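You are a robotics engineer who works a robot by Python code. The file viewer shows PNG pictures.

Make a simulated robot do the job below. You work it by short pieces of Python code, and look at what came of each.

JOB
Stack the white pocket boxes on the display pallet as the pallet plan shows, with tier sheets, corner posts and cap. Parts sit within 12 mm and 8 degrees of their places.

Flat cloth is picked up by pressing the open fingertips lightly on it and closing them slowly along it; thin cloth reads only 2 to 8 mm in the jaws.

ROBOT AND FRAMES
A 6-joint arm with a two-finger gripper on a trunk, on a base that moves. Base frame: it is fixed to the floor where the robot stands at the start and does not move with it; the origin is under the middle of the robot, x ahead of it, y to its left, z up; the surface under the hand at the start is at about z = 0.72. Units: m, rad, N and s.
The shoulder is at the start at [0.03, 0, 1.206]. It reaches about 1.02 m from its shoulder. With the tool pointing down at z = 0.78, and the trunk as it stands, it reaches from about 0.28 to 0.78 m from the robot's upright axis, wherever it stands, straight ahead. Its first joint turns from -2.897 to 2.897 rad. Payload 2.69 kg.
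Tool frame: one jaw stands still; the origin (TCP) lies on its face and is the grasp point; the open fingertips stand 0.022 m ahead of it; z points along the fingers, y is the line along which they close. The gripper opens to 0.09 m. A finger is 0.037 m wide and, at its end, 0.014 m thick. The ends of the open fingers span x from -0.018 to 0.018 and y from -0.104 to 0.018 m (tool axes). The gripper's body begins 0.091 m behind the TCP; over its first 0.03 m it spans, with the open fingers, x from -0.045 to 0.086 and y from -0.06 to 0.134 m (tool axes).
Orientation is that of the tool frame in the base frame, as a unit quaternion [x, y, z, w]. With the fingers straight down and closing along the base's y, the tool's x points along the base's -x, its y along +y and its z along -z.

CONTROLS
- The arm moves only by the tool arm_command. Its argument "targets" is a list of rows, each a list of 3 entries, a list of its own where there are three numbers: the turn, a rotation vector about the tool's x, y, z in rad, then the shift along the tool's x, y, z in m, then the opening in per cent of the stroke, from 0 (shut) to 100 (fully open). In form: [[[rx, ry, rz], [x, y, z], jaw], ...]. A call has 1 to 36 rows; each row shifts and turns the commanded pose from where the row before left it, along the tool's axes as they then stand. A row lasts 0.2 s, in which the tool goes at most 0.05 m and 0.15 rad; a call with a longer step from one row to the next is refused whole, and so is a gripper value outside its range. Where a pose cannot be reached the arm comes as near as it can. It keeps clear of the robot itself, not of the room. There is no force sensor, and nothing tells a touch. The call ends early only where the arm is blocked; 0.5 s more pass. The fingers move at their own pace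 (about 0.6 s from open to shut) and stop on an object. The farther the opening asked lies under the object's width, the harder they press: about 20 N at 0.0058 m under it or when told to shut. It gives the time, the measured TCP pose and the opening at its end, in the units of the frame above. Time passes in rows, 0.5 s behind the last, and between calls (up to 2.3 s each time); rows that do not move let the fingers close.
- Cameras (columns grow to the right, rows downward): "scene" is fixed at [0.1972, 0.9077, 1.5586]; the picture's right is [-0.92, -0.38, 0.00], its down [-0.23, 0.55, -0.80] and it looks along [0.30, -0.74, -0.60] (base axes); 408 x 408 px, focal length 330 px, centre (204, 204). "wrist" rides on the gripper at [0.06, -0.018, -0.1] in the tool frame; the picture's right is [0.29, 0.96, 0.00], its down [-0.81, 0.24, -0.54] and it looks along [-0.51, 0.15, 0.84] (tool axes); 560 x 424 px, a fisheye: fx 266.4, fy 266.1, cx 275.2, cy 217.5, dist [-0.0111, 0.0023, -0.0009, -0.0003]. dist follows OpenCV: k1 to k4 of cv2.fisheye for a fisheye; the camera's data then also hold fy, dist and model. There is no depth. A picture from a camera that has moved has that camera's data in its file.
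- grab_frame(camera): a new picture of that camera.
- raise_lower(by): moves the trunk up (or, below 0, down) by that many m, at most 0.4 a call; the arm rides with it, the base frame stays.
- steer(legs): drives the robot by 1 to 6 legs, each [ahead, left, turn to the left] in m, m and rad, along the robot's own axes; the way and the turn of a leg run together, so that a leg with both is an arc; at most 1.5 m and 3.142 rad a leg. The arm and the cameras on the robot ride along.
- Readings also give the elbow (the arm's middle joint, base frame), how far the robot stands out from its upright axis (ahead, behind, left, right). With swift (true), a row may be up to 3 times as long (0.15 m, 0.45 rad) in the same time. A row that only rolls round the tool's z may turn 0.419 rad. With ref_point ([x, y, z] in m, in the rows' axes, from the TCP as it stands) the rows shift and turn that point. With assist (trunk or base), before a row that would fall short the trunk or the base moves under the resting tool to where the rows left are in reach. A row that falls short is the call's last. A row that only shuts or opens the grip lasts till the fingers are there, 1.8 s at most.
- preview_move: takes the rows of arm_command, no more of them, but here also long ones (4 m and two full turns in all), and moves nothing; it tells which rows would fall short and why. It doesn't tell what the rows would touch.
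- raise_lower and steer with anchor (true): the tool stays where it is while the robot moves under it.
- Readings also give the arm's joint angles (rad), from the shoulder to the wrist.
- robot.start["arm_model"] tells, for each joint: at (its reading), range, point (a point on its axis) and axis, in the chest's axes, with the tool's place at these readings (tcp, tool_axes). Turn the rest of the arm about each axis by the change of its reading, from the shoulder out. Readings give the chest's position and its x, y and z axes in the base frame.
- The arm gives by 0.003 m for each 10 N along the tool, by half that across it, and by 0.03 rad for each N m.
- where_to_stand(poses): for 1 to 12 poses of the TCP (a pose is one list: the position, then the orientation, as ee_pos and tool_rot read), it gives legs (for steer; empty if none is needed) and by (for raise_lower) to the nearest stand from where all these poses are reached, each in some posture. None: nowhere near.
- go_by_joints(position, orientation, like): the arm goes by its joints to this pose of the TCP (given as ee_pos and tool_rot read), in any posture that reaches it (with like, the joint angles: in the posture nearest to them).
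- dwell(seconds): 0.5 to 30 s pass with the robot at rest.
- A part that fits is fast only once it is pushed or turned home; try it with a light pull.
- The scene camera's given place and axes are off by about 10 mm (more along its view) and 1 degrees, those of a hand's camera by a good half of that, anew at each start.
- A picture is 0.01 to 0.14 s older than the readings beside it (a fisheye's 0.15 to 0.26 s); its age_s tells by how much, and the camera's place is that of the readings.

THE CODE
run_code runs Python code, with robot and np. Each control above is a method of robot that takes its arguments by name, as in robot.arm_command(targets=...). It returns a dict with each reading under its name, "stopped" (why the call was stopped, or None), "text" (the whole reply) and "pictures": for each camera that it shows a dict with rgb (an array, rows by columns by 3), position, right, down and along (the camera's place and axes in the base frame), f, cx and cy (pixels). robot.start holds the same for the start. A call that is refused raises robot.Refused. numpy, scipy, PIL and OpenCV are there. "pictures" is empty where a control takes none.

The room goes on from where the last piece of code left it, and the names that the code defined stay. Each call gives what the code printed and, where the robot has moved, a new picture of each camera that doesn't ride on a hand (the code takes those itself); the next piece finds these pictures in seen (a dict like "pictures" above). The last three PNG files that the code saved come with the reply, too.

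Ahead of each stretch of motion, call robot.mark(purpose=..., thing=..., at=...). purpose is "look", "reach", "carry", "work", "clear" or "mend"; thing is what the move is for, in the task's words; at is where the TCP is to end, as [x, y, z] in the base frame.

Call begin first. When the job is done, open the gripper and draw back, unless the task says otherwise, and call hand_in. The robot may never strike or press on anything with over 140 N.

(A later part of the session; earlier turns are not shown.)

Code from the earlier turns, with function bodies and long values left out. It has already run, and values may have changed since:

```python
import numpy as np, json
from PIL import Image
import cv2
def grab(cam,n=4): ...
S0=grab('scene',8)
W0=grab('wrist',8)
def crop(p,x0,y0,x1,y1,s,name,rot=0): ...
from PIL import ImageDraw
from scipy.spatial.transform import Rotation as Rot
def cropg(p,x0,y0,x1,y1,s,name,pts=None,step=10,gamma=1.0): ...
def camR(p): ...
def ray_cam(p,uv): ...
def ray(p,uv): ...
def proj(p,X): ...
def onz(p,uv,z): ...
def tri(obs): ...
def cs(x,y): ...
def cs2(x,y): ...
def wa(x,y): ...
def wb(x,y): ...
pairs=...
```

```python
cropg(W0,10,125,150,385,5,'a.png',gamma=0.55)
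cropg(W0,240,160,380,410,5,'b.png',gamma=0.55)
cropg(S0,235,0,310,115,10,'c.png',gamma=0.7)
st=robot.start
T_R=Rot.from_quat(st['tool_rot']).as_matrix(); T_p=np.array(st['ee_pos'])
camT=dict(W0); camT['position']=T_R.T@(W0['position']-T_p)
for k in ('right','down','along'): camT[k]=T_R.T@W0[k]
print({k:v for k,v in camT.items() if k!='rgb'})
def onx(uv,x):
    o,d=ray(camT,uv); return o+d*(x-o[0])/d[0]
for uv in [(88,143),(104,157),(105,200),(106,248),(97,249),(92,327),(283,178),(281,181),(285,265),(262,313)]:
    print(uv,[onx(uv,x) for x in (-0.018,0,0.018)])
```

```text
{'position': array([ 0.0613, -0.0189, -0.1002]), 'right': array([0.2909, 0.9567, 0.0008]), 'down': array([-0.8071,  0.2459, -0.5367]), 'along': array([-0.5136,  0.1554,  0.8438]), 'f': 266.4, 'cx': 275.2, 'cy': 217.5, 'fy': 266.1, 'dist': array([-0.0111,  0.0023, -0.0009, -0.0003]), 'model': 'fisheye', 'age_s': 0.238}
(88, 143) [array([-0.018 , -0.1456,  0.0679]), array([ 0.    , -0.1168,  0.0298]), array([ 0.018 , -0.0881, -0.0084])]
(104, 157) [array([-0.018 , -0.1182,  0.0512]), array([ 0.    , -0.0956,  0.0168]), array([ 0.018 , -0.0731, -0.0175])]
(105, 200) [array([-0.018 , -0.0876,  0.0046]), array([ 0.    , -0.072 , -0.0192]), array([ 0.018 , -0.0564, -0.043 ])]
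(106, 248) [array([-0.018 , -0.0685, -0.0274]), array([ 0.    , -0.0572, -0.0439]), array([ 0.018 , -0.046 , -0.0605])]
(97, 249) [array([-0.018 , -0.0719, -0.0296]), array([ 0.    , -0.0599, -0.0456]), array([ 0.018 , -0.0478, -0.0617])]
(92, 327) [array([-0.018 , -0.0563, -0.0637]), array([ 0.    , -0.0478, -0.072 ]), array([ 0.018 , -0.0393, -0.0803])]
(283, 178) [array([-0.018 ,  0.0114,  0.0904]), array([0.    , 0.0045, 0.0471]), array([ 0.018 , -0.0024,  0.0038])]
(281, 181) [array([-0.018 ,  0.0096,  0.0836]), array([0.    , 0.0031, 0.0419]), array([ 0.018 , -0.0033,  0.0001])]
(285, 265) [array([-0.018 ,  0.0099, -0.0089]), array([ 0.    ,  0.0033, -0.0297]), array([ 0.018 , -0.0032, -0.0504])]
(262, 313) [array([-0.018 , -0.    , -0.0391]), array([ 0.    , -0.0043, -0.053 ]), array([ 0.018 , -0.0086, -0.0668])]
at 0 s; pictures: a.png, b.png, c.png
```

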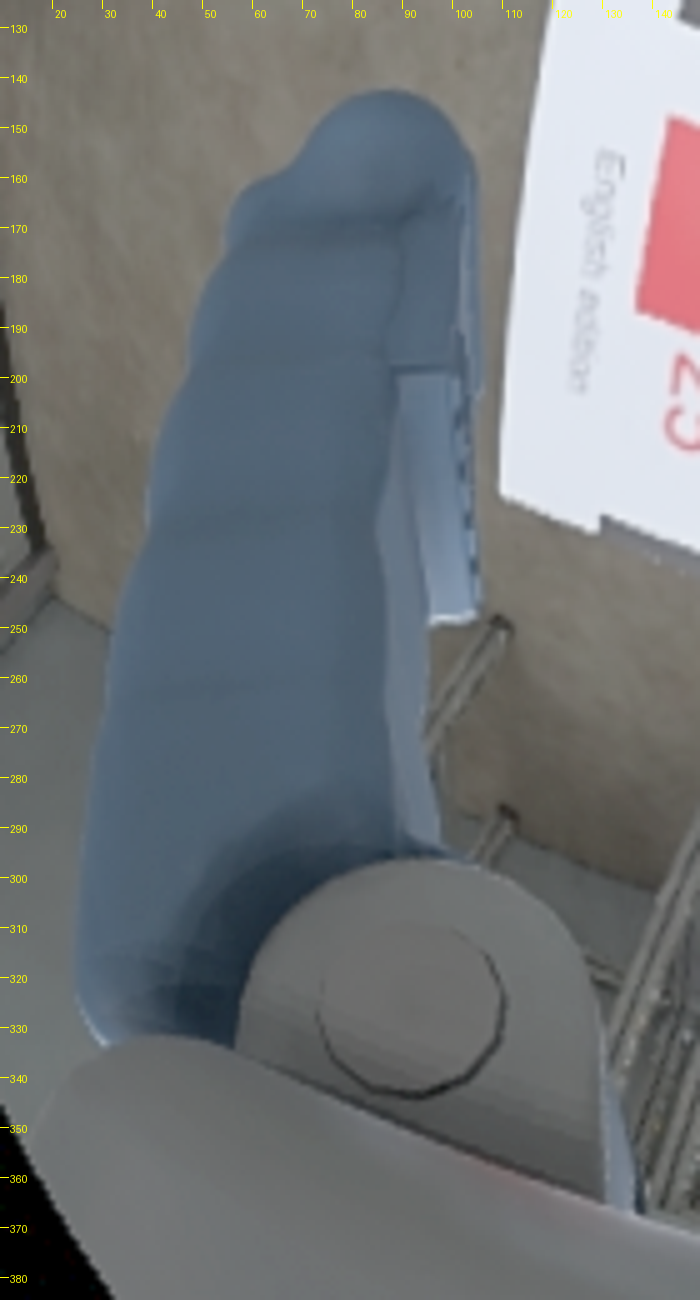

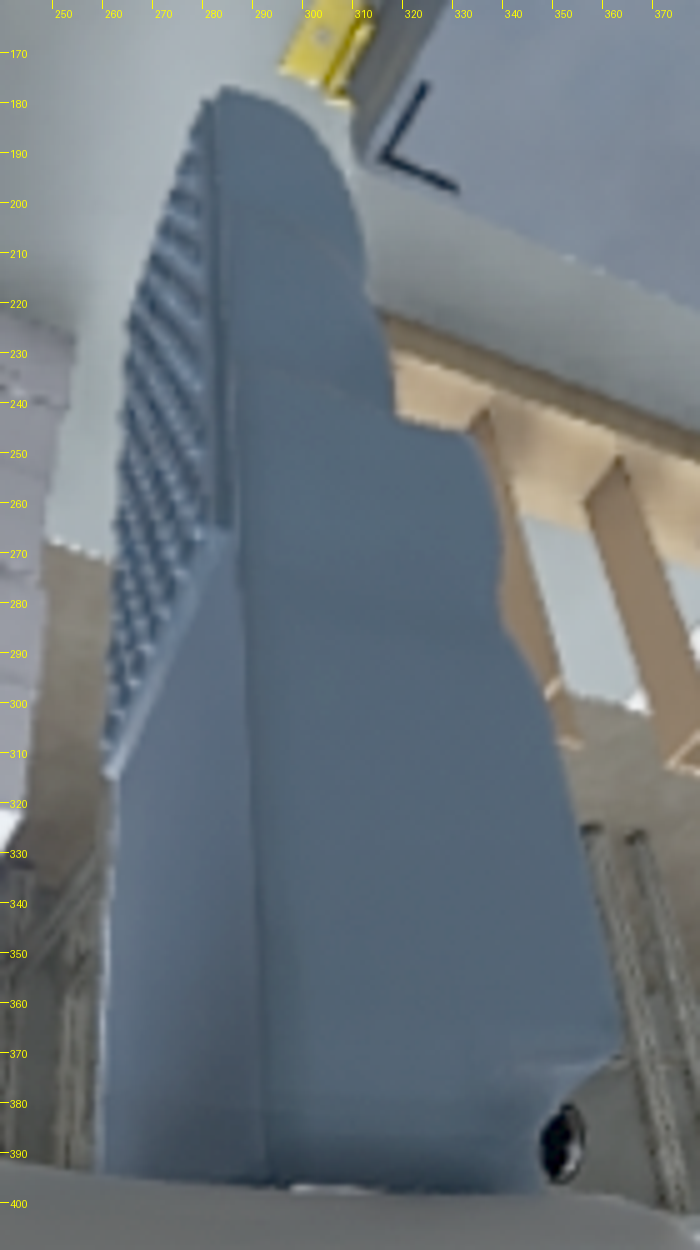

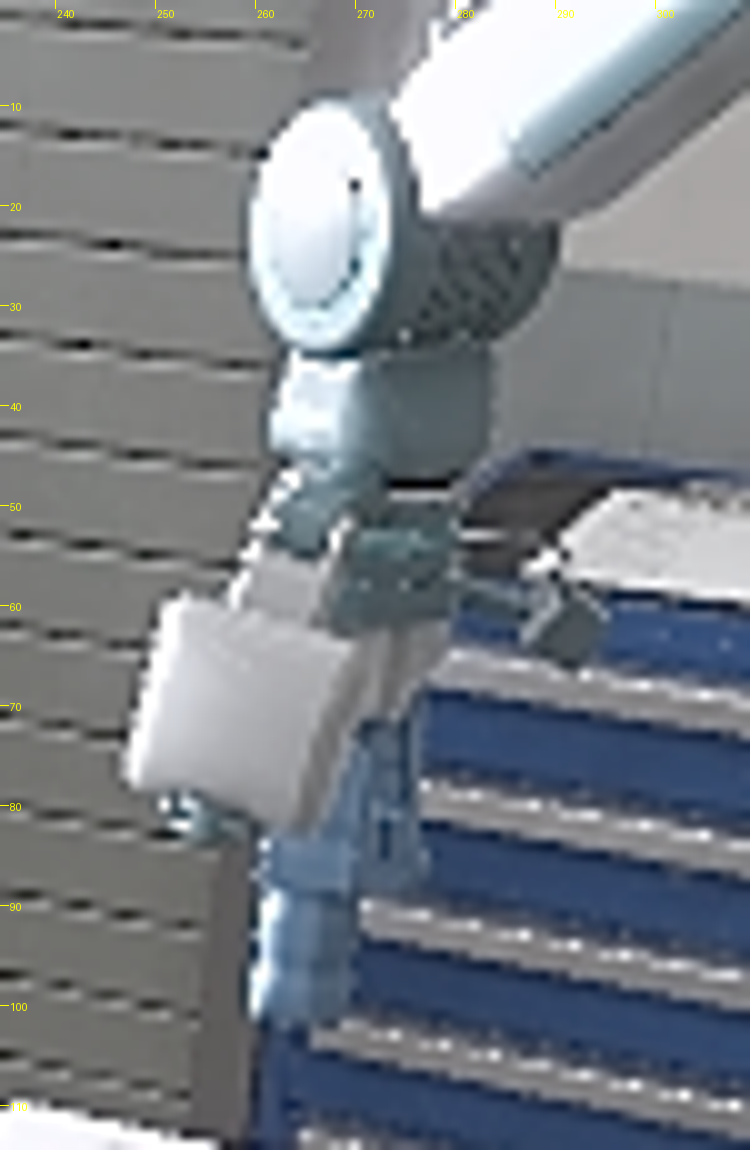

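```python
def warp_plane(p,O,ex,ey,w,h,res):
    xs=np.arange(0,w,res); ys=np.arange(0,h,res)
    X,Y=np.meshgrid(xs,ys); P=O+X[...,None]*ex+Y[...,None]*ey
    uv=proj(p,P.reshape(-1,3)).reshape(X.shape+(2,)).astype(np.float32)
    return cv2.remap(p['rgb'],uv[...,0],uv[...,1],cv2.INTER_CUBIC)
cropg(S0,0,160,140,300,10,'a.png')
cropg(S0,0,175,120,295,12,'b.png')
```

```text
at 0 s; pictures: a.png, b.png
```

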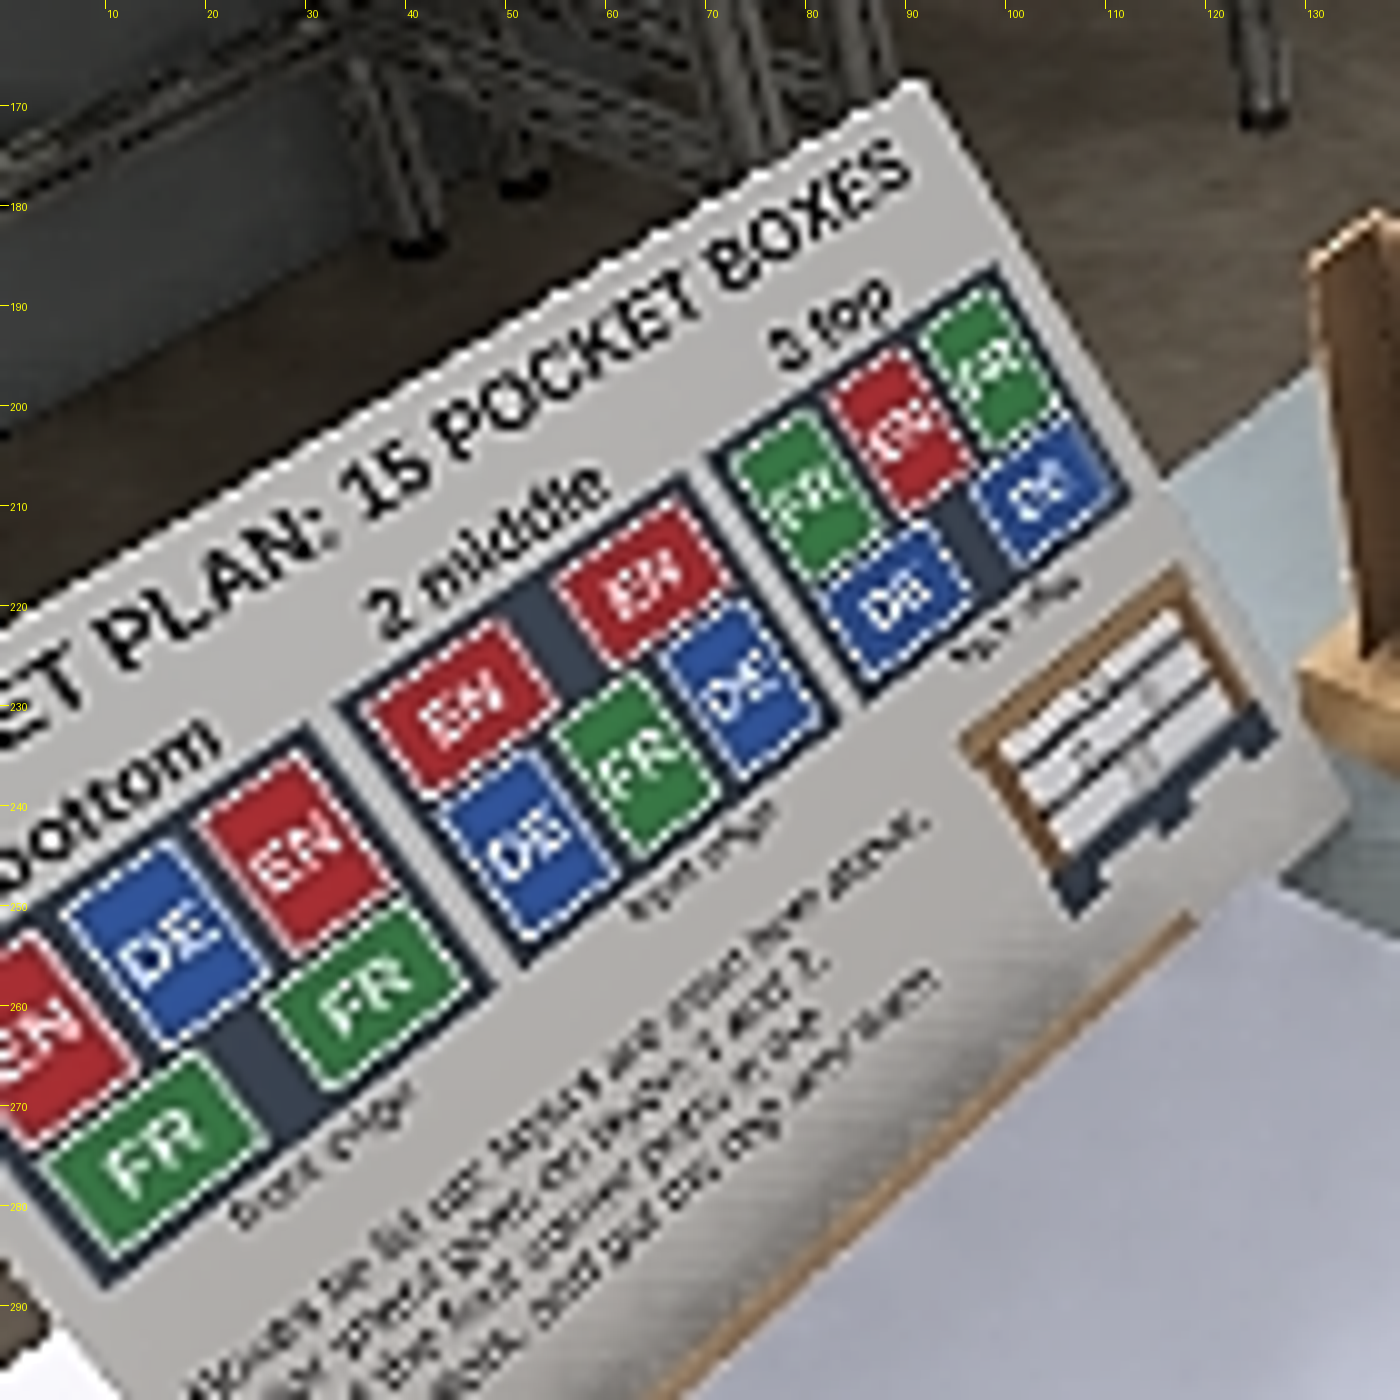

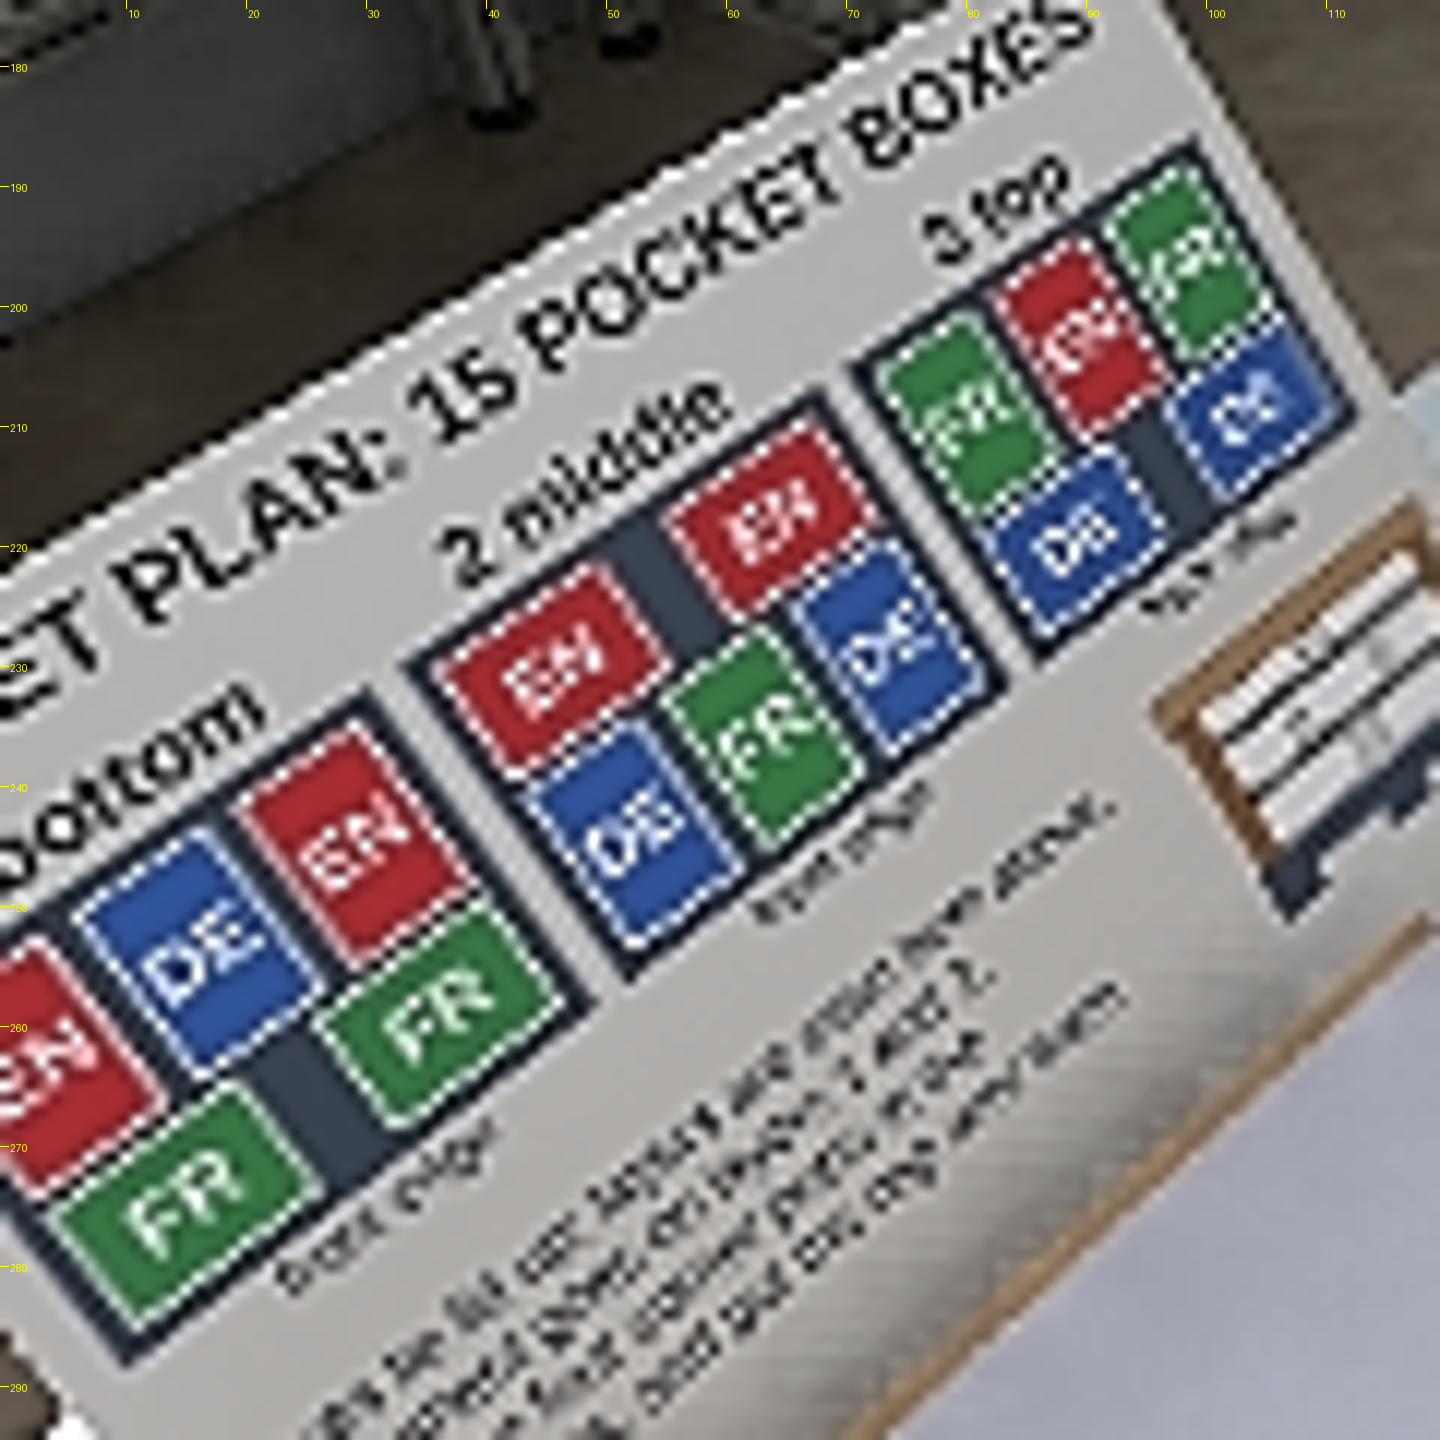

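```python
def pb(x,y): return (x/12-.5,175+y/12-.5)
from scipy.optimize import least_squares
img=np.array([pb(368,683),pb(600,1003),pb(126,1369), pb(398,664),pb(818,384),pb(1012,690),pb(625,983), pb(845,364),pb(1196,134),pb(1360,412),pb(1040,666)])
def model(g): return np.array([[-g,0],[-g,300],[-g-400,300],[0,0],[400,0],[400,300],[0,300],[400+g,0],[800+g,0],[800+g,300],[400+g,300]],float)
best=None
for g in np.arange(15,45,1.):
    H,_=cv2.findHomography(model(g),img); e=np.abs(cv2.perspectiveTransform(model(g)[None],H)[0]-img).mean()
    if best is None or e<best[0]: best=(e,g,H)
print(best[:2]); _,g,H=best
M=H@np.array([[1,0,-450],[0,1,-30],[0,0,1.]])
rect=cv2.warpPerspective(S0['rgb'],M,(1330,900),flags=cv2.INTER_CUBIC|cv2.WARP_INVERSE_MAP)
Image.fromarray(rect).save('a.png')
gr=rect.astype(float).min(2)
from scipy.signal import find_peaks
def pk(prof,off): 
    i,_=find_peaks(prof,prominence=12); return (i-off).tolist()
for name,x0 in (('L1',450-400-g),('L2',450),('L3',850+g)):
    x0=int(x0)
    for ya,yb in ((35,60),(240,265),(110,135),(170,190)):
        print(name,'row',ya,pk(gr[30+ya:30+yb,x0:x0+400].mean(0),200))
    for xa,xb in ((35,50),(85,105),(295,315),(350,365),(170,180)):
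        print(name,'col',xa,pk(gr[30:330,x0+xa:x0+xb].mean(1),150))
```

```text
(np.float64(0.12541476379663805), np.float64(27.0))
L1 row 35 [-112, -77, -50, -30, 50, 77, 178]
L1 row 240 [-179, -138, -101, -78, -34, -13, 34, 73, 110, 135, 178]
L1 row 110 [-175, -152, -139, -100, -77, -50, -34, 6, 34, 49, 77, 104, 134, 157, 178]
L1 row 170 [-172, -156, -146, -131, -119, -108, -92, -81, -67, -54, -41, -16, -4, 10, 35, 55, 67, 82, 96, 109, 125, 138, 152, 170]
L1 col 35 [-58, -43, -11, 15, 31, 110, 132]
L1 col 85 [-128, -110, -58, -44, 15, 31, 64, 83, 132]
L1 col 295 [-130, -96, -73, -59, -42, -6, 15, 31, 63, 82, 132]
L1 col 350 [-131, -46, 14, 32, 104, 132]
L1 col 170 [-131, -73, -43, -19, 15, 35, 57, 101, 128]
L2 row 35 [-180, -140, -127, -97, -75, -35, -10, 32, 74, 92, 112, 135, 177]
L2 row 240 [-179, -105, -78, -51, 48, 77, 124, 178]
L2 row 110 [-175, -158, -140, -127, -109, -94, -80, -62, -48, -35, -11, 8, 35, 55, 71, 91, 107, 123, 143, 159, 177]
L2 row 170 [-180, -156, -141, -124, -110, -79, -51, -30, -15, 5, 20, 48, 76, 106, 140, 157, 177]
L2 col 35 [-130, -31, -13, 21, 44, 73, 101, 130]
L2 col 85 [-130, -83, -67, -30, -14, 8, 41, 58, 74, 106, 131]
L2 col 295 [-130, -95, -65, -30, -14, 20, 43, 72, 98, 131]
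L2 col 350 [-130, -53, -31, -15, 19, 41, 57, 76, 108, 130]
L2 col 170 [-123, -102, -88, -69, -55, -36, -14, 15, 42, 61, 77, 132]
L3 row 35 [-180, -80, -53, 48, 76, 175]
L3 row 240 [-179, -134, -117, -95, -77, -34, 0, 33, 78, 117, 178]
L3 row 110 [-179, -158, -101, -79, -52, -22, 1, 48, 77, 131, 176]
L3 row 170 [-178, -158, -142, -121, -103, -85, -63, -45, -7, 11, 35, 54, 73, 96, 115, 135, 158, 177]
L3 col 35 [-129, -73, -56, -42, -19, 16, 33, 130]
L3 col 85 [-130, -59, -42, -14, 15, 33, 69, 86, 131]
L3 col 295 [-130, -105, -73, -52, 15, 33, 76, 95, 133]
L3 col 350 [-131, -109, -69, -46, 16, 33, 62, 131]
L3 col 170 [-129, -71, -43, -11, 16, 36, 53, 75, 93, 114, 130]
at 0 s; pictures: a.png
```

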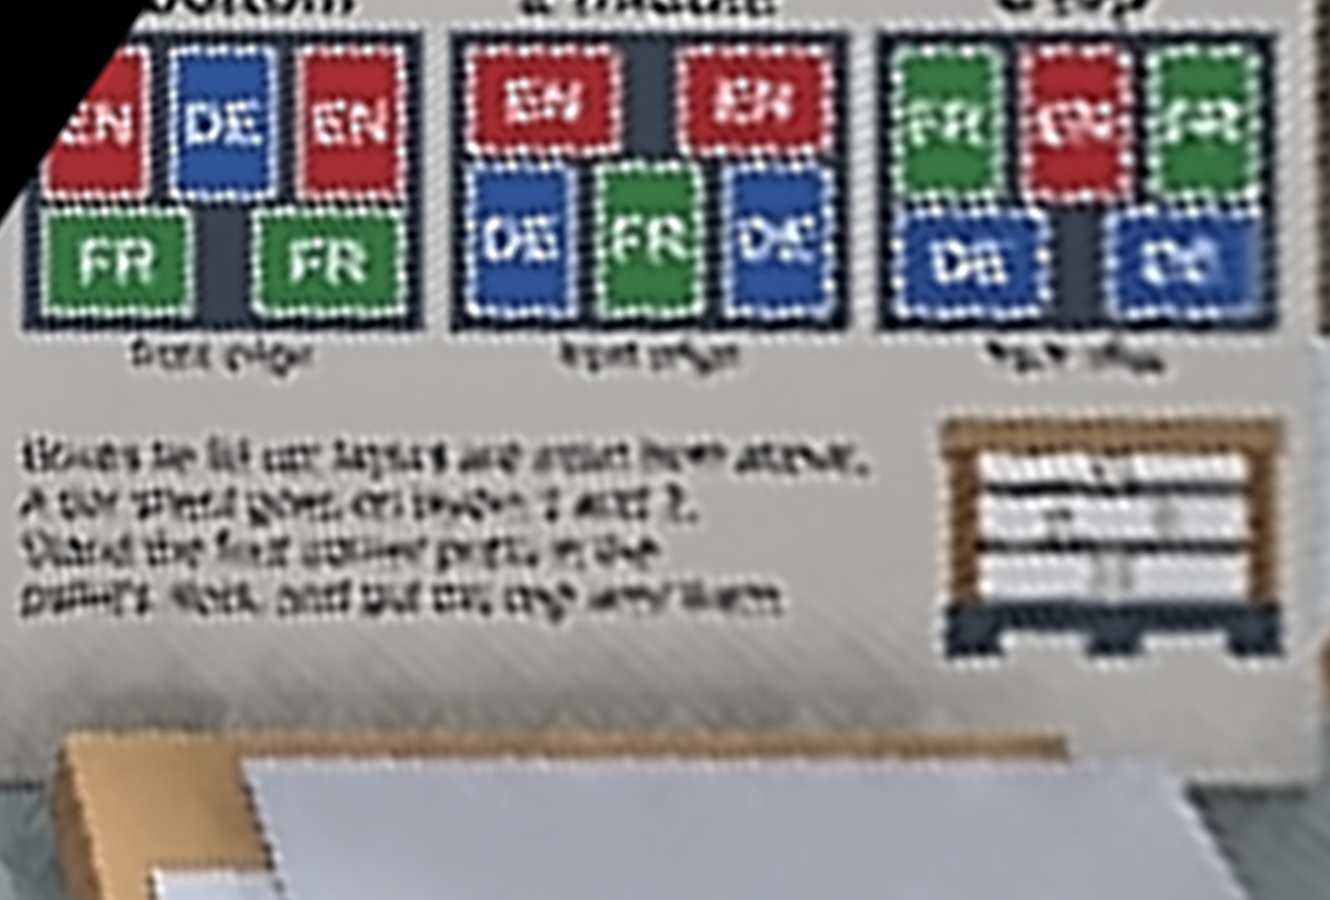

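```python
print(st['ee_pos'],st['tool_rot'],st['robot x, y, heading'],st['joint angles'])
lib=r'''
import numpy as np, cv2
from scipy.ndimage import map_coordinates, gaussian_filter
from scipy.optimize import least_squares
from scipy.spatial.transform import Rotation as Rot
def adj(p,c):
    """camera with a correction c=(dx,dy,dz,rx,ry,rz) in its own axes"""
    q=dict(p); R=camR(p); q['position']=np.array(p['position'])+R@c[:3]
    R2=R@Rot.from_rotvec(c[3:]).as_matrix(); q['right'],q['down'],q['along']=R2.T
    return q
def Rz(a): return np.array([[np.cos(a),-np.sin(a),0],[np.sin(a),np.cos(a),0],[0,0,1]])
def samp(img,uv):
    return np.stack([map_coordinates(img[...,k],[uv[...,1],uv[...,0]],order=1,mode='nearest') for k in range(3)],-1)
def find_edge(p,A,B,n=12,rng=3,t0=0.08,t1=0.92,mode='edge',thr=8):
    """pixels on the image edge near the projected segment AB -> list of (t,uv)"""
    if 'fl' not in p: p['fl']=p['rgb'].astype(np.float32)
    img=p['fl']; H,W=img.shape[:2]; out=[]
    ts=np.linspace(t0,t1,n); P=A+ts[:,None]*(B-A)
    uv=proj(p,P); tg=proj(p,P+1e-4*(B-A))-uv; tg/=np.linalg.norm(tg,axis=1)[:,None]; nr=np.c_[-tg[:,1],tg[:,0]]
    s=np.arange(-rng-1,rng+1.01,0.25)
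    for i in range(n):
        if not(3<uv[i,0]<W-4 and 3<uv[i,1]<H-4): continue
        q=uv[i]+s[:,None,None]*nr[i]+np.array([-1.5,-.5,.5,1.5])[None,:,None]*tg[i]
        v=samp(img,q).mean(1)
        if mode=='edge': g=np.linalg.norm(v[4:]-v[:-4],axis=1); ss=s[2:-2]
        else:
            m=v.mean(1); g=(np.median(m)-m)[2:-2]; ss=s[2:-2]
        k=np.argmax(g*(1-0.15*np.abs(ss)/rng))
        if g[k]<thr or k<2 or k>len(g)-3: continue
        a=max(0,k-4);b=min(len(g),k+5); w=np.maximum(g[a:b]-0.5*g[k],0)
        out.append((ts[i],uv[i]+(w@ss[a:b]/w.sum())*nr[i]))
    return out
def edge_res(p,A,B,found):
    if not found: return np.zeros(0)
    ts=np.array([f[0] for f in found]); m=np.array([f[1] for f in found]); P=A+ts[:,None]*(B-A)
    uv=proj(p,P); tg=proj(p,P+1e-4*(B-A))-uv; tg/=np.linalg.norm(tg,axis=1)[:,None]
    d=m-uv; return -tg[:,1]*d[:,0]+tg[:,0]*d[:,1]
def show(p,segs,name,box=None,s=3,gamma=0.8,pts=None):
    H,W=p['rgb'].shape[:2]; x0,y0,x1,y1=box or (0,0,W,H)
    a=(255*(p['rgb'][y0:y1,x0:x1]/255.)**gamma).astype(np.uint8)
    im=Image.fromarray(a).resize((int((x1-x0)*s),int((y1-y0)*s)),Image.BICUBIC); d=ImageDraw.Draw(im)
    for A,B in segs:
        uv=proj(p,np.linspace(A,B,24)); q=(uv-[x0,y0]+0.5)*s
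        for i in range(0,23,2): d.line([tuple(q[i]),tuple(q[i+1])],fill=(255,0,255))
    if pts is not None:
        for u in pts:
            X,Y=(np.array(u)-[x0,y0]+.5)*s; d.ellipse([X-1.5,Y-1.5,X+1.5,Y+1.5],fill=(0,255,0))
    stp=20 if s<5 else 10
    for x in range((x0//stp+1)*stp,x1,stp): X=(x-x0+0.5)*s; d.line([(X,0),(X,6)],fill=(255,255,0)); d.text((X+2,6),str(x),fill=(255,255,0))
    for y in range((y0//stp+1)*stp,y1,stp): Y=(y-y0+0.5)*s; d.line([(0,Y),(6,Y)],fill=(255,255,0)); d.text((8,Y-4),str(y),fill=(255,255,0))
    im.save(name)
def rectc(x,y,yaw,lx,ly,z):
    return np.array([x,y,z])+np.array([[-lx,-ly,0],[lx,-ly,0],[lx,ly,0],[-lx,ly,0]])/2@Rz(yaw).T
def loop(C): return [(C[i],C[(i+1)%len(C)]) for i in range(len(C))]
'''
exec(lib)
# first a point based adjustment
names=['slotFR','slotBR','slotBL','slotFL','red_nearR','red_farR','red_farL','red_nearL','bl_nearR','bl_farR','bl_farL','bl_nearL','gr_farR','gr_farL']
def pts_model(x):
    sl=rectc(x[0],x[1],x[2],x[3],x[4],x[5]); L,Wd,zt=x[6:9]
    r=rectc(x[9],x[10],x[11],L,Wd,zt); b=rectc(x[12],x[13],x[14],Wd,L,zt); g_=rectc(x[15],x[16],x[17],L,Wd,zt)
    return np.r_[sl,r,b,g_[1:3]]
x0=np.r_[0.4665,0.035,-0.124,0.28,0.38,0.80,0.15,0.10,1.008,0.539,-0.407,-0.12,0.797,-0.335,-0.12,0.355,-0.352,-0.12,np.zeros(12)]
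def res(x):
    P=pts_model(x); s_=adj(S0,x[18:24]); w_=adj(W0,x[24:30])
    a=np.array([pairs[n][0] for n in names]); b=np.array([pairs[n][1] for n in names])
    return np.r_[(proj(s_,P)-a).ravel()/0.5,(proj(w_,P)-b).ravel()/0.5,x[18:21]/0.007,x[21:24]/0.012,x[24:27]/0.004,x[27:30]/0.007]
sol=least_squares(res,x0); x=sol.x; print(x[:9],x[9:18],x[18:24],x[24:],np.abs(sol.fun[:-12]).max()*.5,sep='\n')
cS=x[18:24].copy(); cW=x[24:30].copy()
print(np.sqrt(np.diag(np.linalg.inv(sol.jac.T@sol.jac))))
PAL=dict(x=x[0],y=x[1],yaw=x[2],z=x[5])
def P2B(p): return np.array(p,float)@Rz(PAL['yaw']).T+[PAL['x'],PAL['y'],0]
def B2P(p): return (np.array(p,float)-[PAL['x'],PAL['y'],0])@Rz(PAL['yaw'])
for i in (9,12,15): print(B2P([x[i],x[i+1],0]),np.degrees(x[i+2]-x[2]))
S=adj(S0,cS); W=adj(W0,cW)
for k in ['sh1FR','sh1BR','sh2FR','sh2FL','capBL']:
    X,e=tri([(S,pairs[k][0]),(W,pairs[k][1])]); print(k,B2P(X),e)
```

```text
[0.4441, -0.2928, 1.1508] [0.001, 1.0, 0.001, -0.001] [0.0004, -0.0028, -0.0] [0.618, 0.346, 0.0, 1.84, 0.0, 0.956, -0.618]
[ 0.4674  0.0403 -0.1216  0.2836  0.384   0.7949  0.1554  0.1095  0.9947]
[ 0.5471 -0.4132 -0.1187  0.808  -0.3363 -0.0966  0.3563 -0.3553 -0.1215]
[-0.0016  0.0032  0.0017 -0.0083  0.0029 -0.0181]
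[-0.0002  0.0002 -0.0013 -0.0113 -0.0027 -0.0003]
1.5477538828183697
[0.0041 0.004  0.0054 0.0022 0.0028 0.0053 0.0014 0.0011 0.0046 0.0043 0.0047 0.0061 0.0054 0.0049 0.008  0.0039 0.0043 0.0081 0.0058 0.0057 0.0068
 0.0039 0.0044 0.0043 0.004  0.0038 0.0038 0.0033 0.0043 0.0045]
[ 0.1342 -0.4405  0.    ] 0.16816116426838082
[ 0.3838 -0.3325  0.    ] 1.4302641283914943
[-0.0623 -0.4062  0.    ] 0.0054587365247355316
sh1FR [-0.1365  0.2709  0.7701] [array([0.1, 0. ]), array([-0.1,  0.2])]
sh1BR [0.2339 0.2689 0.7703] [array([-0.3, -0.3]), array([ 0.1, -0.5])]
sh2FR [-0.1713  0.306   0.7677] [array([-0.1, -0. ]), array([ 0. , -0.1])]
sh2FL [-0.1721  0.5787  0.7683] [array([-0.1, -0.1]), array([ 0. , -0.1])]
capBL [0.2505 0.5901 0.764 ] [array([-0., -0.]), array([ 0., -0.])]
at 0 s; pictures: none, as the robot has not moved
```

```python
lib2=r'''
class BA:
    def __init__(s): s.v={}; s.prior={}; s.obs=[]
    def add(s,n,val,sig=None):
        s.v[n]=np.atleast_1d(np.array(val,float)).copy()
        if sig is not None: s.prior[n]=(s.v[n].copy(),np.broadcast_to(np.array(sig,float),s.v[n].shape))
    def cam(s,v,pic):
        if pic.get('model')=='fisheye':
            q=adj(pic,v['cW'])
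            k=pic.get('key')
            if k and k in v: q=adj(q,v[k])
            k=pic.get('bkey')
            if k and k in v:
                d=v[k]; c=np.array(pic['bxy']+[0]); R=Rot.from_rotvec([d[4],d[5],d[2]]).as_matrix()
                q['position']=c+R@(q['position']-c)+[d[0],d[1],d[3]]
                for a in ('right','down','along'): q[a]=R@q[a]
            return q
        return adj(pic,v['cS'])
    def see(s,pic,fn,mode='edge',n=10,sig=0.4,t0=0.08,t1=0.92,tag=''):
        s.obs.append(dict(pic=pic,fn=fn,mode=mode,n=n,sig=sig,t0=t0,t1=t1,found=None,tag=tag))
    def pt(s,pic,fn,uv,sig=0.6,tag=''):
        s.obs.append(dict(pic=pic,fn=fn,mode='pt',uv=np.array(uv,float),sig=sig,found=1,tag=tag))
    def find(s,rng,obs=None):
        for o in (obs or s.obs):
            if o['mode']=='pt': continue
            if 'fl' not in o['pic']: o['pic']['fl']=o['pic']['rgb'].astype(np.float32)
            p=s.cam(s.v,o['pic']); o['found']=[find_edge(p,A,B,o['n'],rng,o['t0'],o['t1'],o['mode']) for A,B in o['fn'](s.v)]
    def ores(s,v,o,cache):
        k=id(o['pic'])
        if k not in cache: cache[k]=s.cam(v,o['pic'])
        p=cache[k]
        if o['mode']=='pt': return (proj(p,o['fn'](v))-o['uv']).ravel()
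        r=[edge_res(p,A,B,f) for (A,B),f in zip(o['fn'](v),o['found'])]
        return np.concatenate(r) if r else np.zeros(0)
    def solve(s,free=None,obs=None,verbose=True):
        free=free or list(s.v); obs=obs or s.obs
        idx=np.cumsum([0]+[len(s.v[n]) for n in free])
        def un(x):
            v=dict(s.v)
            for i,n in enumerate(free): v[n]=x[idx[i]:idx[i+1]]
            return v
        def f(x):
            v=un(x); c={}
            r=np.concatenate([s.ores(v,o,c)/o['sig'] for o in obs]); r=np.sign(r)*np.sqrt(4*np.log1p(r*r/4))
            return np.concatenate([r]+[(v[n]-s.prior[n][0])/s.prior[n][1] for n in free if n in s.prior])
        so=least_squares(f,np.concatenate([s.v[n] for n in free]),x_scale=0.003,max_nfev=15)
        s.v=un(so.x); sd=np.sqrt(np.abs(np.diag(np.linalg.pinv(so.jac.T@so.jac))))
        s.sd={n:sd[idx[i]:idx[i+1]] for i,n in enumerate(free)}
        if verbose:
            for n in free: print(n,s.v[n],'+-',s.sd[n])
        return so
    def report(s,obs=None):
        for o in (obs or s.obs):
            r=s.ores(s.v,o,{}); print(o['tag'],len(r),'rms %.2f'%np.sqrt(np.mean(r**2)) if len(r) else '',end=' | ')
        print()
    def draw(s,pic,name,box=None,sc=3,extra=[]):
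        segs=list(extra);pts=[]
        for o in s.obs:
            if o['pic'] is pic and o['mode']!='pt':
                segs+=o['fn'](s.v)
                if o['found']: pts+=[f[1] for F in o['found'] for f in F]
        show(s.cam(s.v,pic),segs,name,box,sc,pts=pts)
def pal_pts(v,P):
    p=v['pal']; return np.array(P,float)@Rz(p[2]).T+[p[0],p[1],p[3]]
SG={'FR':(-1,-1),'BR':(1,-1),'BL':(1,1),'FL':(-1,1)}
def slot_segs(v,which=('FR','BR','BL','FL')):
    out=[]; su,sv=v['slot']
    for k in which:
        a,b=SG[k]; c=[a*su,b*sv,0]
        P=pal_pts(v,[c,[a*(su-0.032),b*sv,0],[a*su,b*(sv-0.032),0]]); out+=[(P[0],P[1]),(P[0],P[2])]
    return out
def pal_segs(v,which=(0,1,2,3)):
    p=v['pal']; l=loop(rectc(p[0],p[1],p[2],v['pald'][0],v['pald'][1],p[3])); return [l[i] for i in which]
'''
exec(lib2)
ba=BA()
ba.add('cS',np.zeros(6),[.007]*3+[.012]*3); ba.add('cW',np.zeros(6),[.004]*3+[.007]*3); ba.v['cS']=cS.copy(); ba.v['cW']=cW.copy()
ba.add('pal',[x[0],x[1],x[2],x[5]]); ba.add('pald',[0.30,0.40]); ba.add('slot',[0.1418,0.192])
ba.add('box',[0.155,0.1095]); ba.add('zt',[0.995])
ba.add('r5',x[9:12]); ba.add('b5',x[12:15]+[0,0,np.pi/2]); ba.add('g5',x[15:18])
def top(n,which): 
    def f(v):
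        l=loop(rectc(*v[n],v['box'][0],v['box'][1],v['zt'][0])); return [l[i] for i in which]
    return f
for pic in (S0,W0):
    ba.see(pic,slot_segs,'line',n=5,t0=0.25,t1=0.85,tag='slots')
ba.see(W0,lambda v:pal_segs(v,(1,3,0)),n=14,tag='pal'); ba.see(S0,lambda v:pal_segs(v,(0,1,2,3)),n=14,tag='pal')
ba.see(W0,top('r5',(0,1,2,3)),tag='r5'); ba.see(W0,top('g5',(0,1,2)),tag='g5'); ba.see(W0,top('b5',(0,1,2,3)),tag='b5')
ba.see(S0,top('r5',(0,1,2,3)),tag='r5'); ba.see(S0,top('g5',(0,1,2,3)),tag='g5'); ba.see(S0,top('b5',(0,1,2,3)),tag='b5')
ba.add('sh1',[0.5,0.4,-0.12,0.770]); ba.add('sh2',[0.5,0.4,-0.12,0.768]); ba.add('shd',[0.371,0.272])
ba.v['sh1'][:2]=P2B([0.0487,0.406,0])[:2]; ba.v['sh2'][:2]=P2B([0.014,0.442,0])[:2]
def shs(n,which):
    def f(v):
        l=loop(rectc(*v[n][:3],*v['shd'],v[n][3])); return [l[i] for i in which]
    return f
ba.see(S0,shs('sh1',(0,1)),tag='sh1'); ba.see(S0,shs('sh1',(2,3)),'line',tag='sh1'); ba.see(S0,shs('sh2',(2,3)),tag='sh2'); ba.see(W0,shs('sh1',(0,1)),tag='sh1');ba.see(W0,shs('sh2',(2,3)),tag='sh2')
ba.pt(S0,lambda v:shs('sh2',(2,))(v)[0][0],cs2(174,563)); ba.pt(S0,lambda v:shs('sh2',(0,))(v)[0][0],pairs['sh2FR'][0])
for rng in (2.5,2,1.5):
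    ba.find(rng); ba.solve(verbose=rng==1.5)
ba.report(); ba.draw(S0,'a.png',(30,90,330,408),4); ba.draw(W0,'b.png',(90,0,560,370),3)
```

```text
cS [-0.0038  0.0015  0.0016 -0.01    0.0061 -0.0242] +- [0.0055 0.0044 0.0065 0.0014 0.0036 0.0029]
cW [ 0.     -0.0007 -0.0013 -0.0108 -0.0023 -0.0031] +- [0.004  0.0037 0.0036 0.0012 0.0027 0.0038]
pal [ 0.4657  0.0398 -0.1185  0.7945] +- [0.0036 0.0036 0.0046 0.0049]
pald [0.3012 0.4012] +- [0.002  0.0026]
slot [0.1421 0.1925] +- [0.0009 0.0012]
box [0.1554 0.1107] +- [0.0011 0.0008]
zt [0.9949] +- [0.0041]
r5 [ 0.5467 -0.4132 -0.1159] +- [0.0042 0.0045 0.0052]
b5 [ 0.8068 -0.3354  1.4849] +- [0.0049 0.0046 0.0063]
g5 [ 0.3561 -0.3547 -0.1303] +- [0.0038 0.0041 0.0055]
sh1 [ 0.564   0.437  -0.1185  0.7693] +- [0.0043 0.0046 0.0049 0.005 ]
sh2 [ 0.5332  0.4765 -0.118   0.7696] +- [0.0044 0.0048 0.0049 0.0052]
shd [0.3736 0.2737] +- [0.0025 0.0018]
slots 40 rms 0.10 | slots 40 rms 0.15 | pal 36 rms 0.44 | pal 51 rms 0.43 | r5 39 rms 0.47 | g5 25 rms 0.59 | b5 40 rms 0.18 | r5 40 rms 0.57 | g5 37 rms 0.55 | b5 39 rms 0.38 | sh1 20 rms 0.11 | sh1 20 rms 0.22 | sh2 20 rms 0.11 | sh1 20 rms 0.11 | sh2 20 rms 0.16 |  2 rms 0.59 |  2 rms 0.47 |
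at 0 s; pictures: a.png, b.png
```

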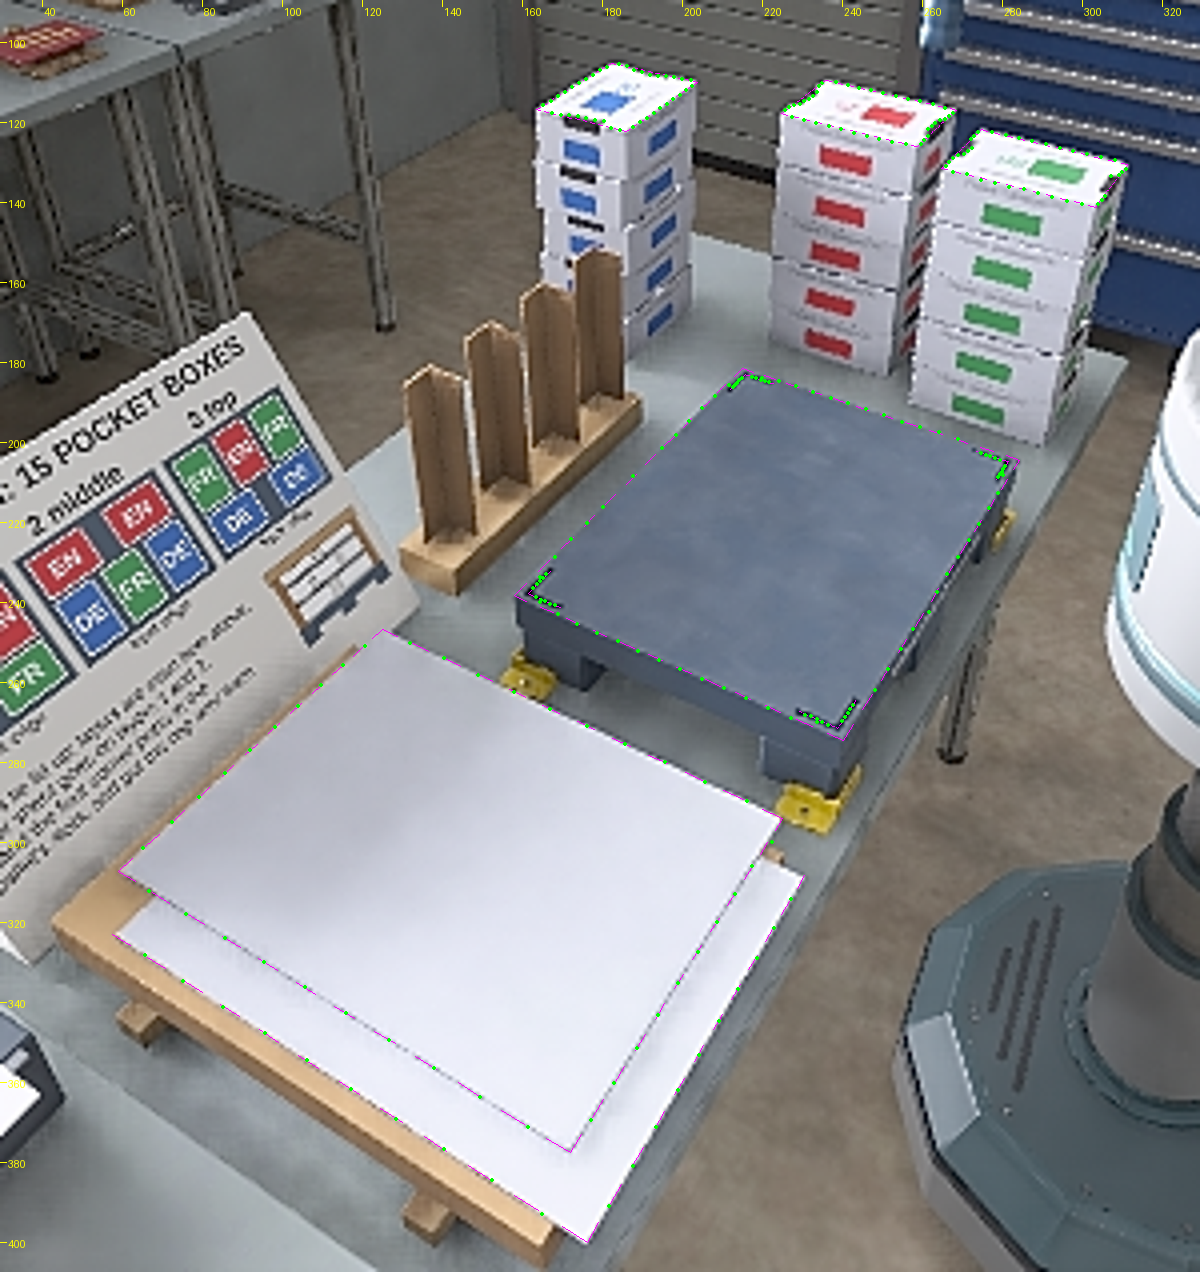

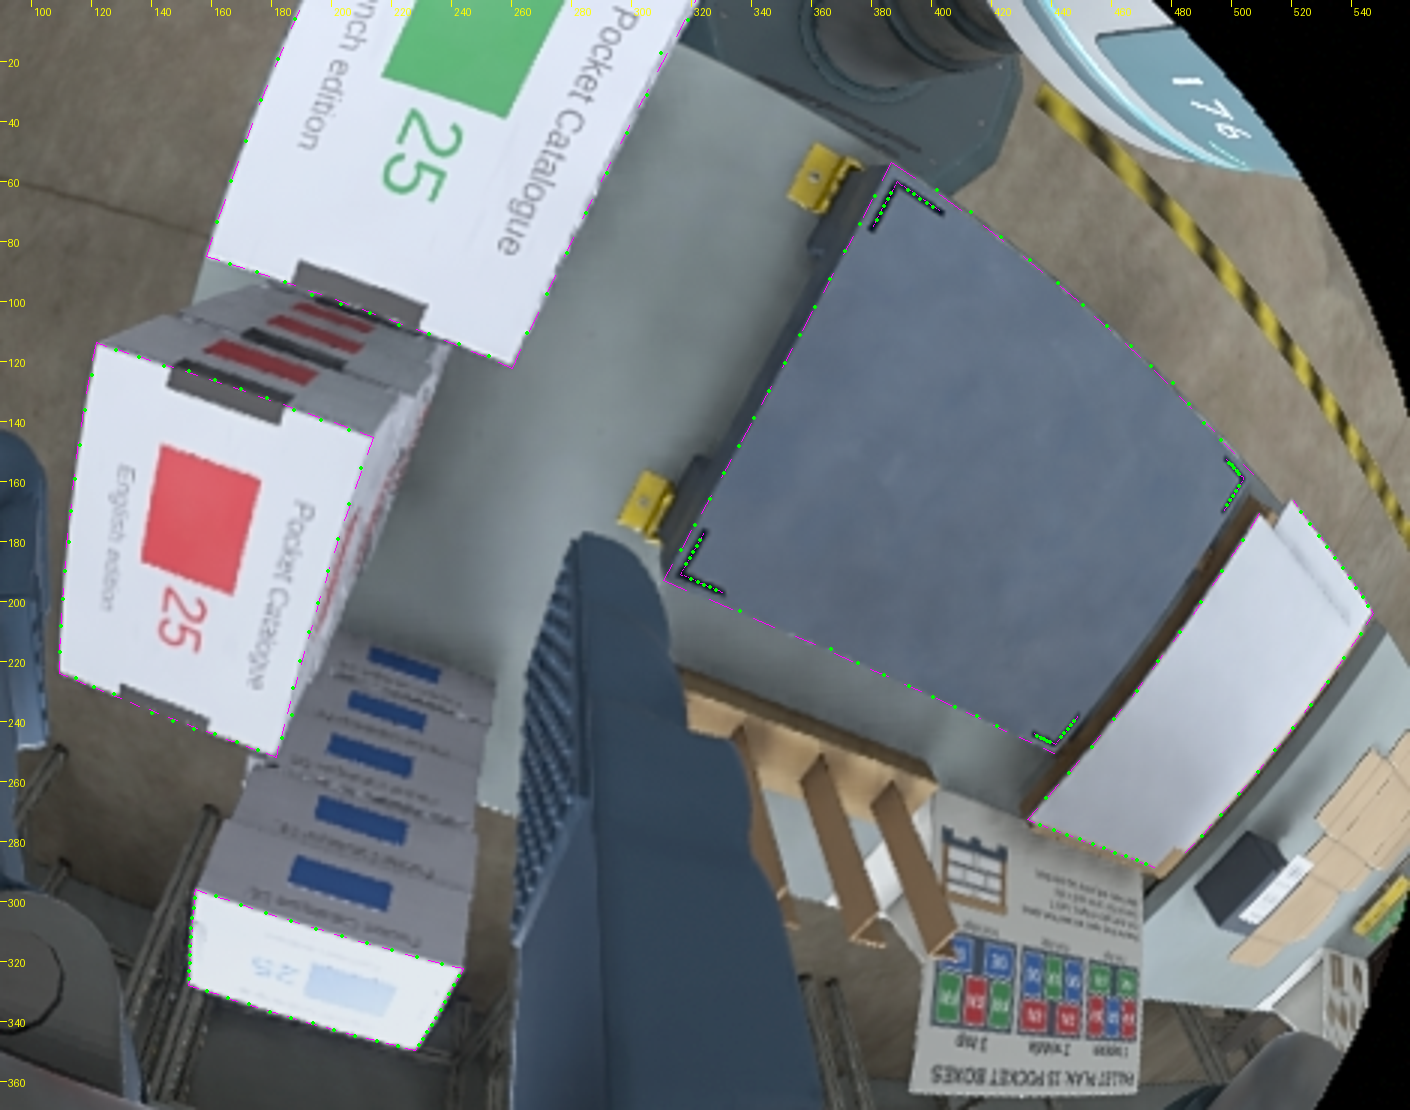

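```python
def setpal():
    p=ba.v['pal']; PAL.update(x=p[0],y=p[1],yaw=p[2],z=p[3])
setpal()
S=ba.cam(ba.v,S0); W=ba.cam(ba.v,W0)
def ortho(p,z,name,u0=-0.8,u1=0.7,v0=-0.9,v1=0.9,res=0.0013):
    O=P2B([u1,v1,z]); ex=Rz(PAL['yaw'])@[0,-1,0]; ey=Rz(PAL['yaw'])@[-1,0,0]
    a=warp_plane(p,O,ex,ey,v1-v0,u1-u0,res); im=Image.fromarray(a); d=ImageDraw.Draw(im)
    for u in np.arange(np.ceil(u0*10)/10,u1,0.1): Y=(u1-u)/res; d.line([(0,Y),(im.size[0],Y)],fill=(255,255,0) if abs(u)<1e-6 else (120,120,0)); d.text((2,Y),'%.1f'%u,fill=(255,255,0))
    for v in np.arange(np.ceil(v0*10)/10,v1,0.1): X=(v1-v)/res; d.line([(X,0),(X,im.size[1])],fill=(255,255,0) if abs(v)<1e-6 else (120,120,0)); d.text((X+2,2),'%.1f'%v,fill=(255,255,0))
    im.save(name)
ortho(S,0.72,'a.png'); ortho(W,0.72,'b.png')
for n in ('r5','b5','g5'): print(n,B2P([*ba.v[n][:2],0]),np.degrees(ba.v[n][2]-PAL['yaw']))
for n in ('sh1','sh2'): print(n,B2P([*ba.v[n][:2],0]))
print('base',B2P([0,0,0]))
print('post1 top corner',B2P(tri([(S,pairs['post1'][0]),(W,wa(600,1441))])[0]),tri([(S,pairs['post1'][0]),(W,wa(600,1441))])[1],B2P(tri([(S,pairs['post1'][0]),(W,wa(646,1398))])[0]),tri([(S,pairs['post1'][0]),(W,wa(646,1398))])[1])
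show(S,[],'c.png',(115,140,205,250),12)
```

```text
r5 [ 0.134  -0.4403  0.    ] 0.1500032558316547
b5 [ 0.3831 -0.3322  0.    ] 91.86915268041591
g5 [-0.0622 -0.4047  0.    ] -0.6767713775696685
sh1 [0.0506 0.406  0.    ]
sh2 [0.0154 0.4416 0.    ]
base [-0.4577 -0.0946  0.    ]
post1 top corner [0.2973 0.1084 0.9207] [array([0.2, 0.3]), array([-0.1,  0.5])] [0.2787 0.1188 0.9218] [array([2.5, 3. ]), array([-1.2,  5.4])]
at 0 s; pictures: a.png, b.png, c.png
```

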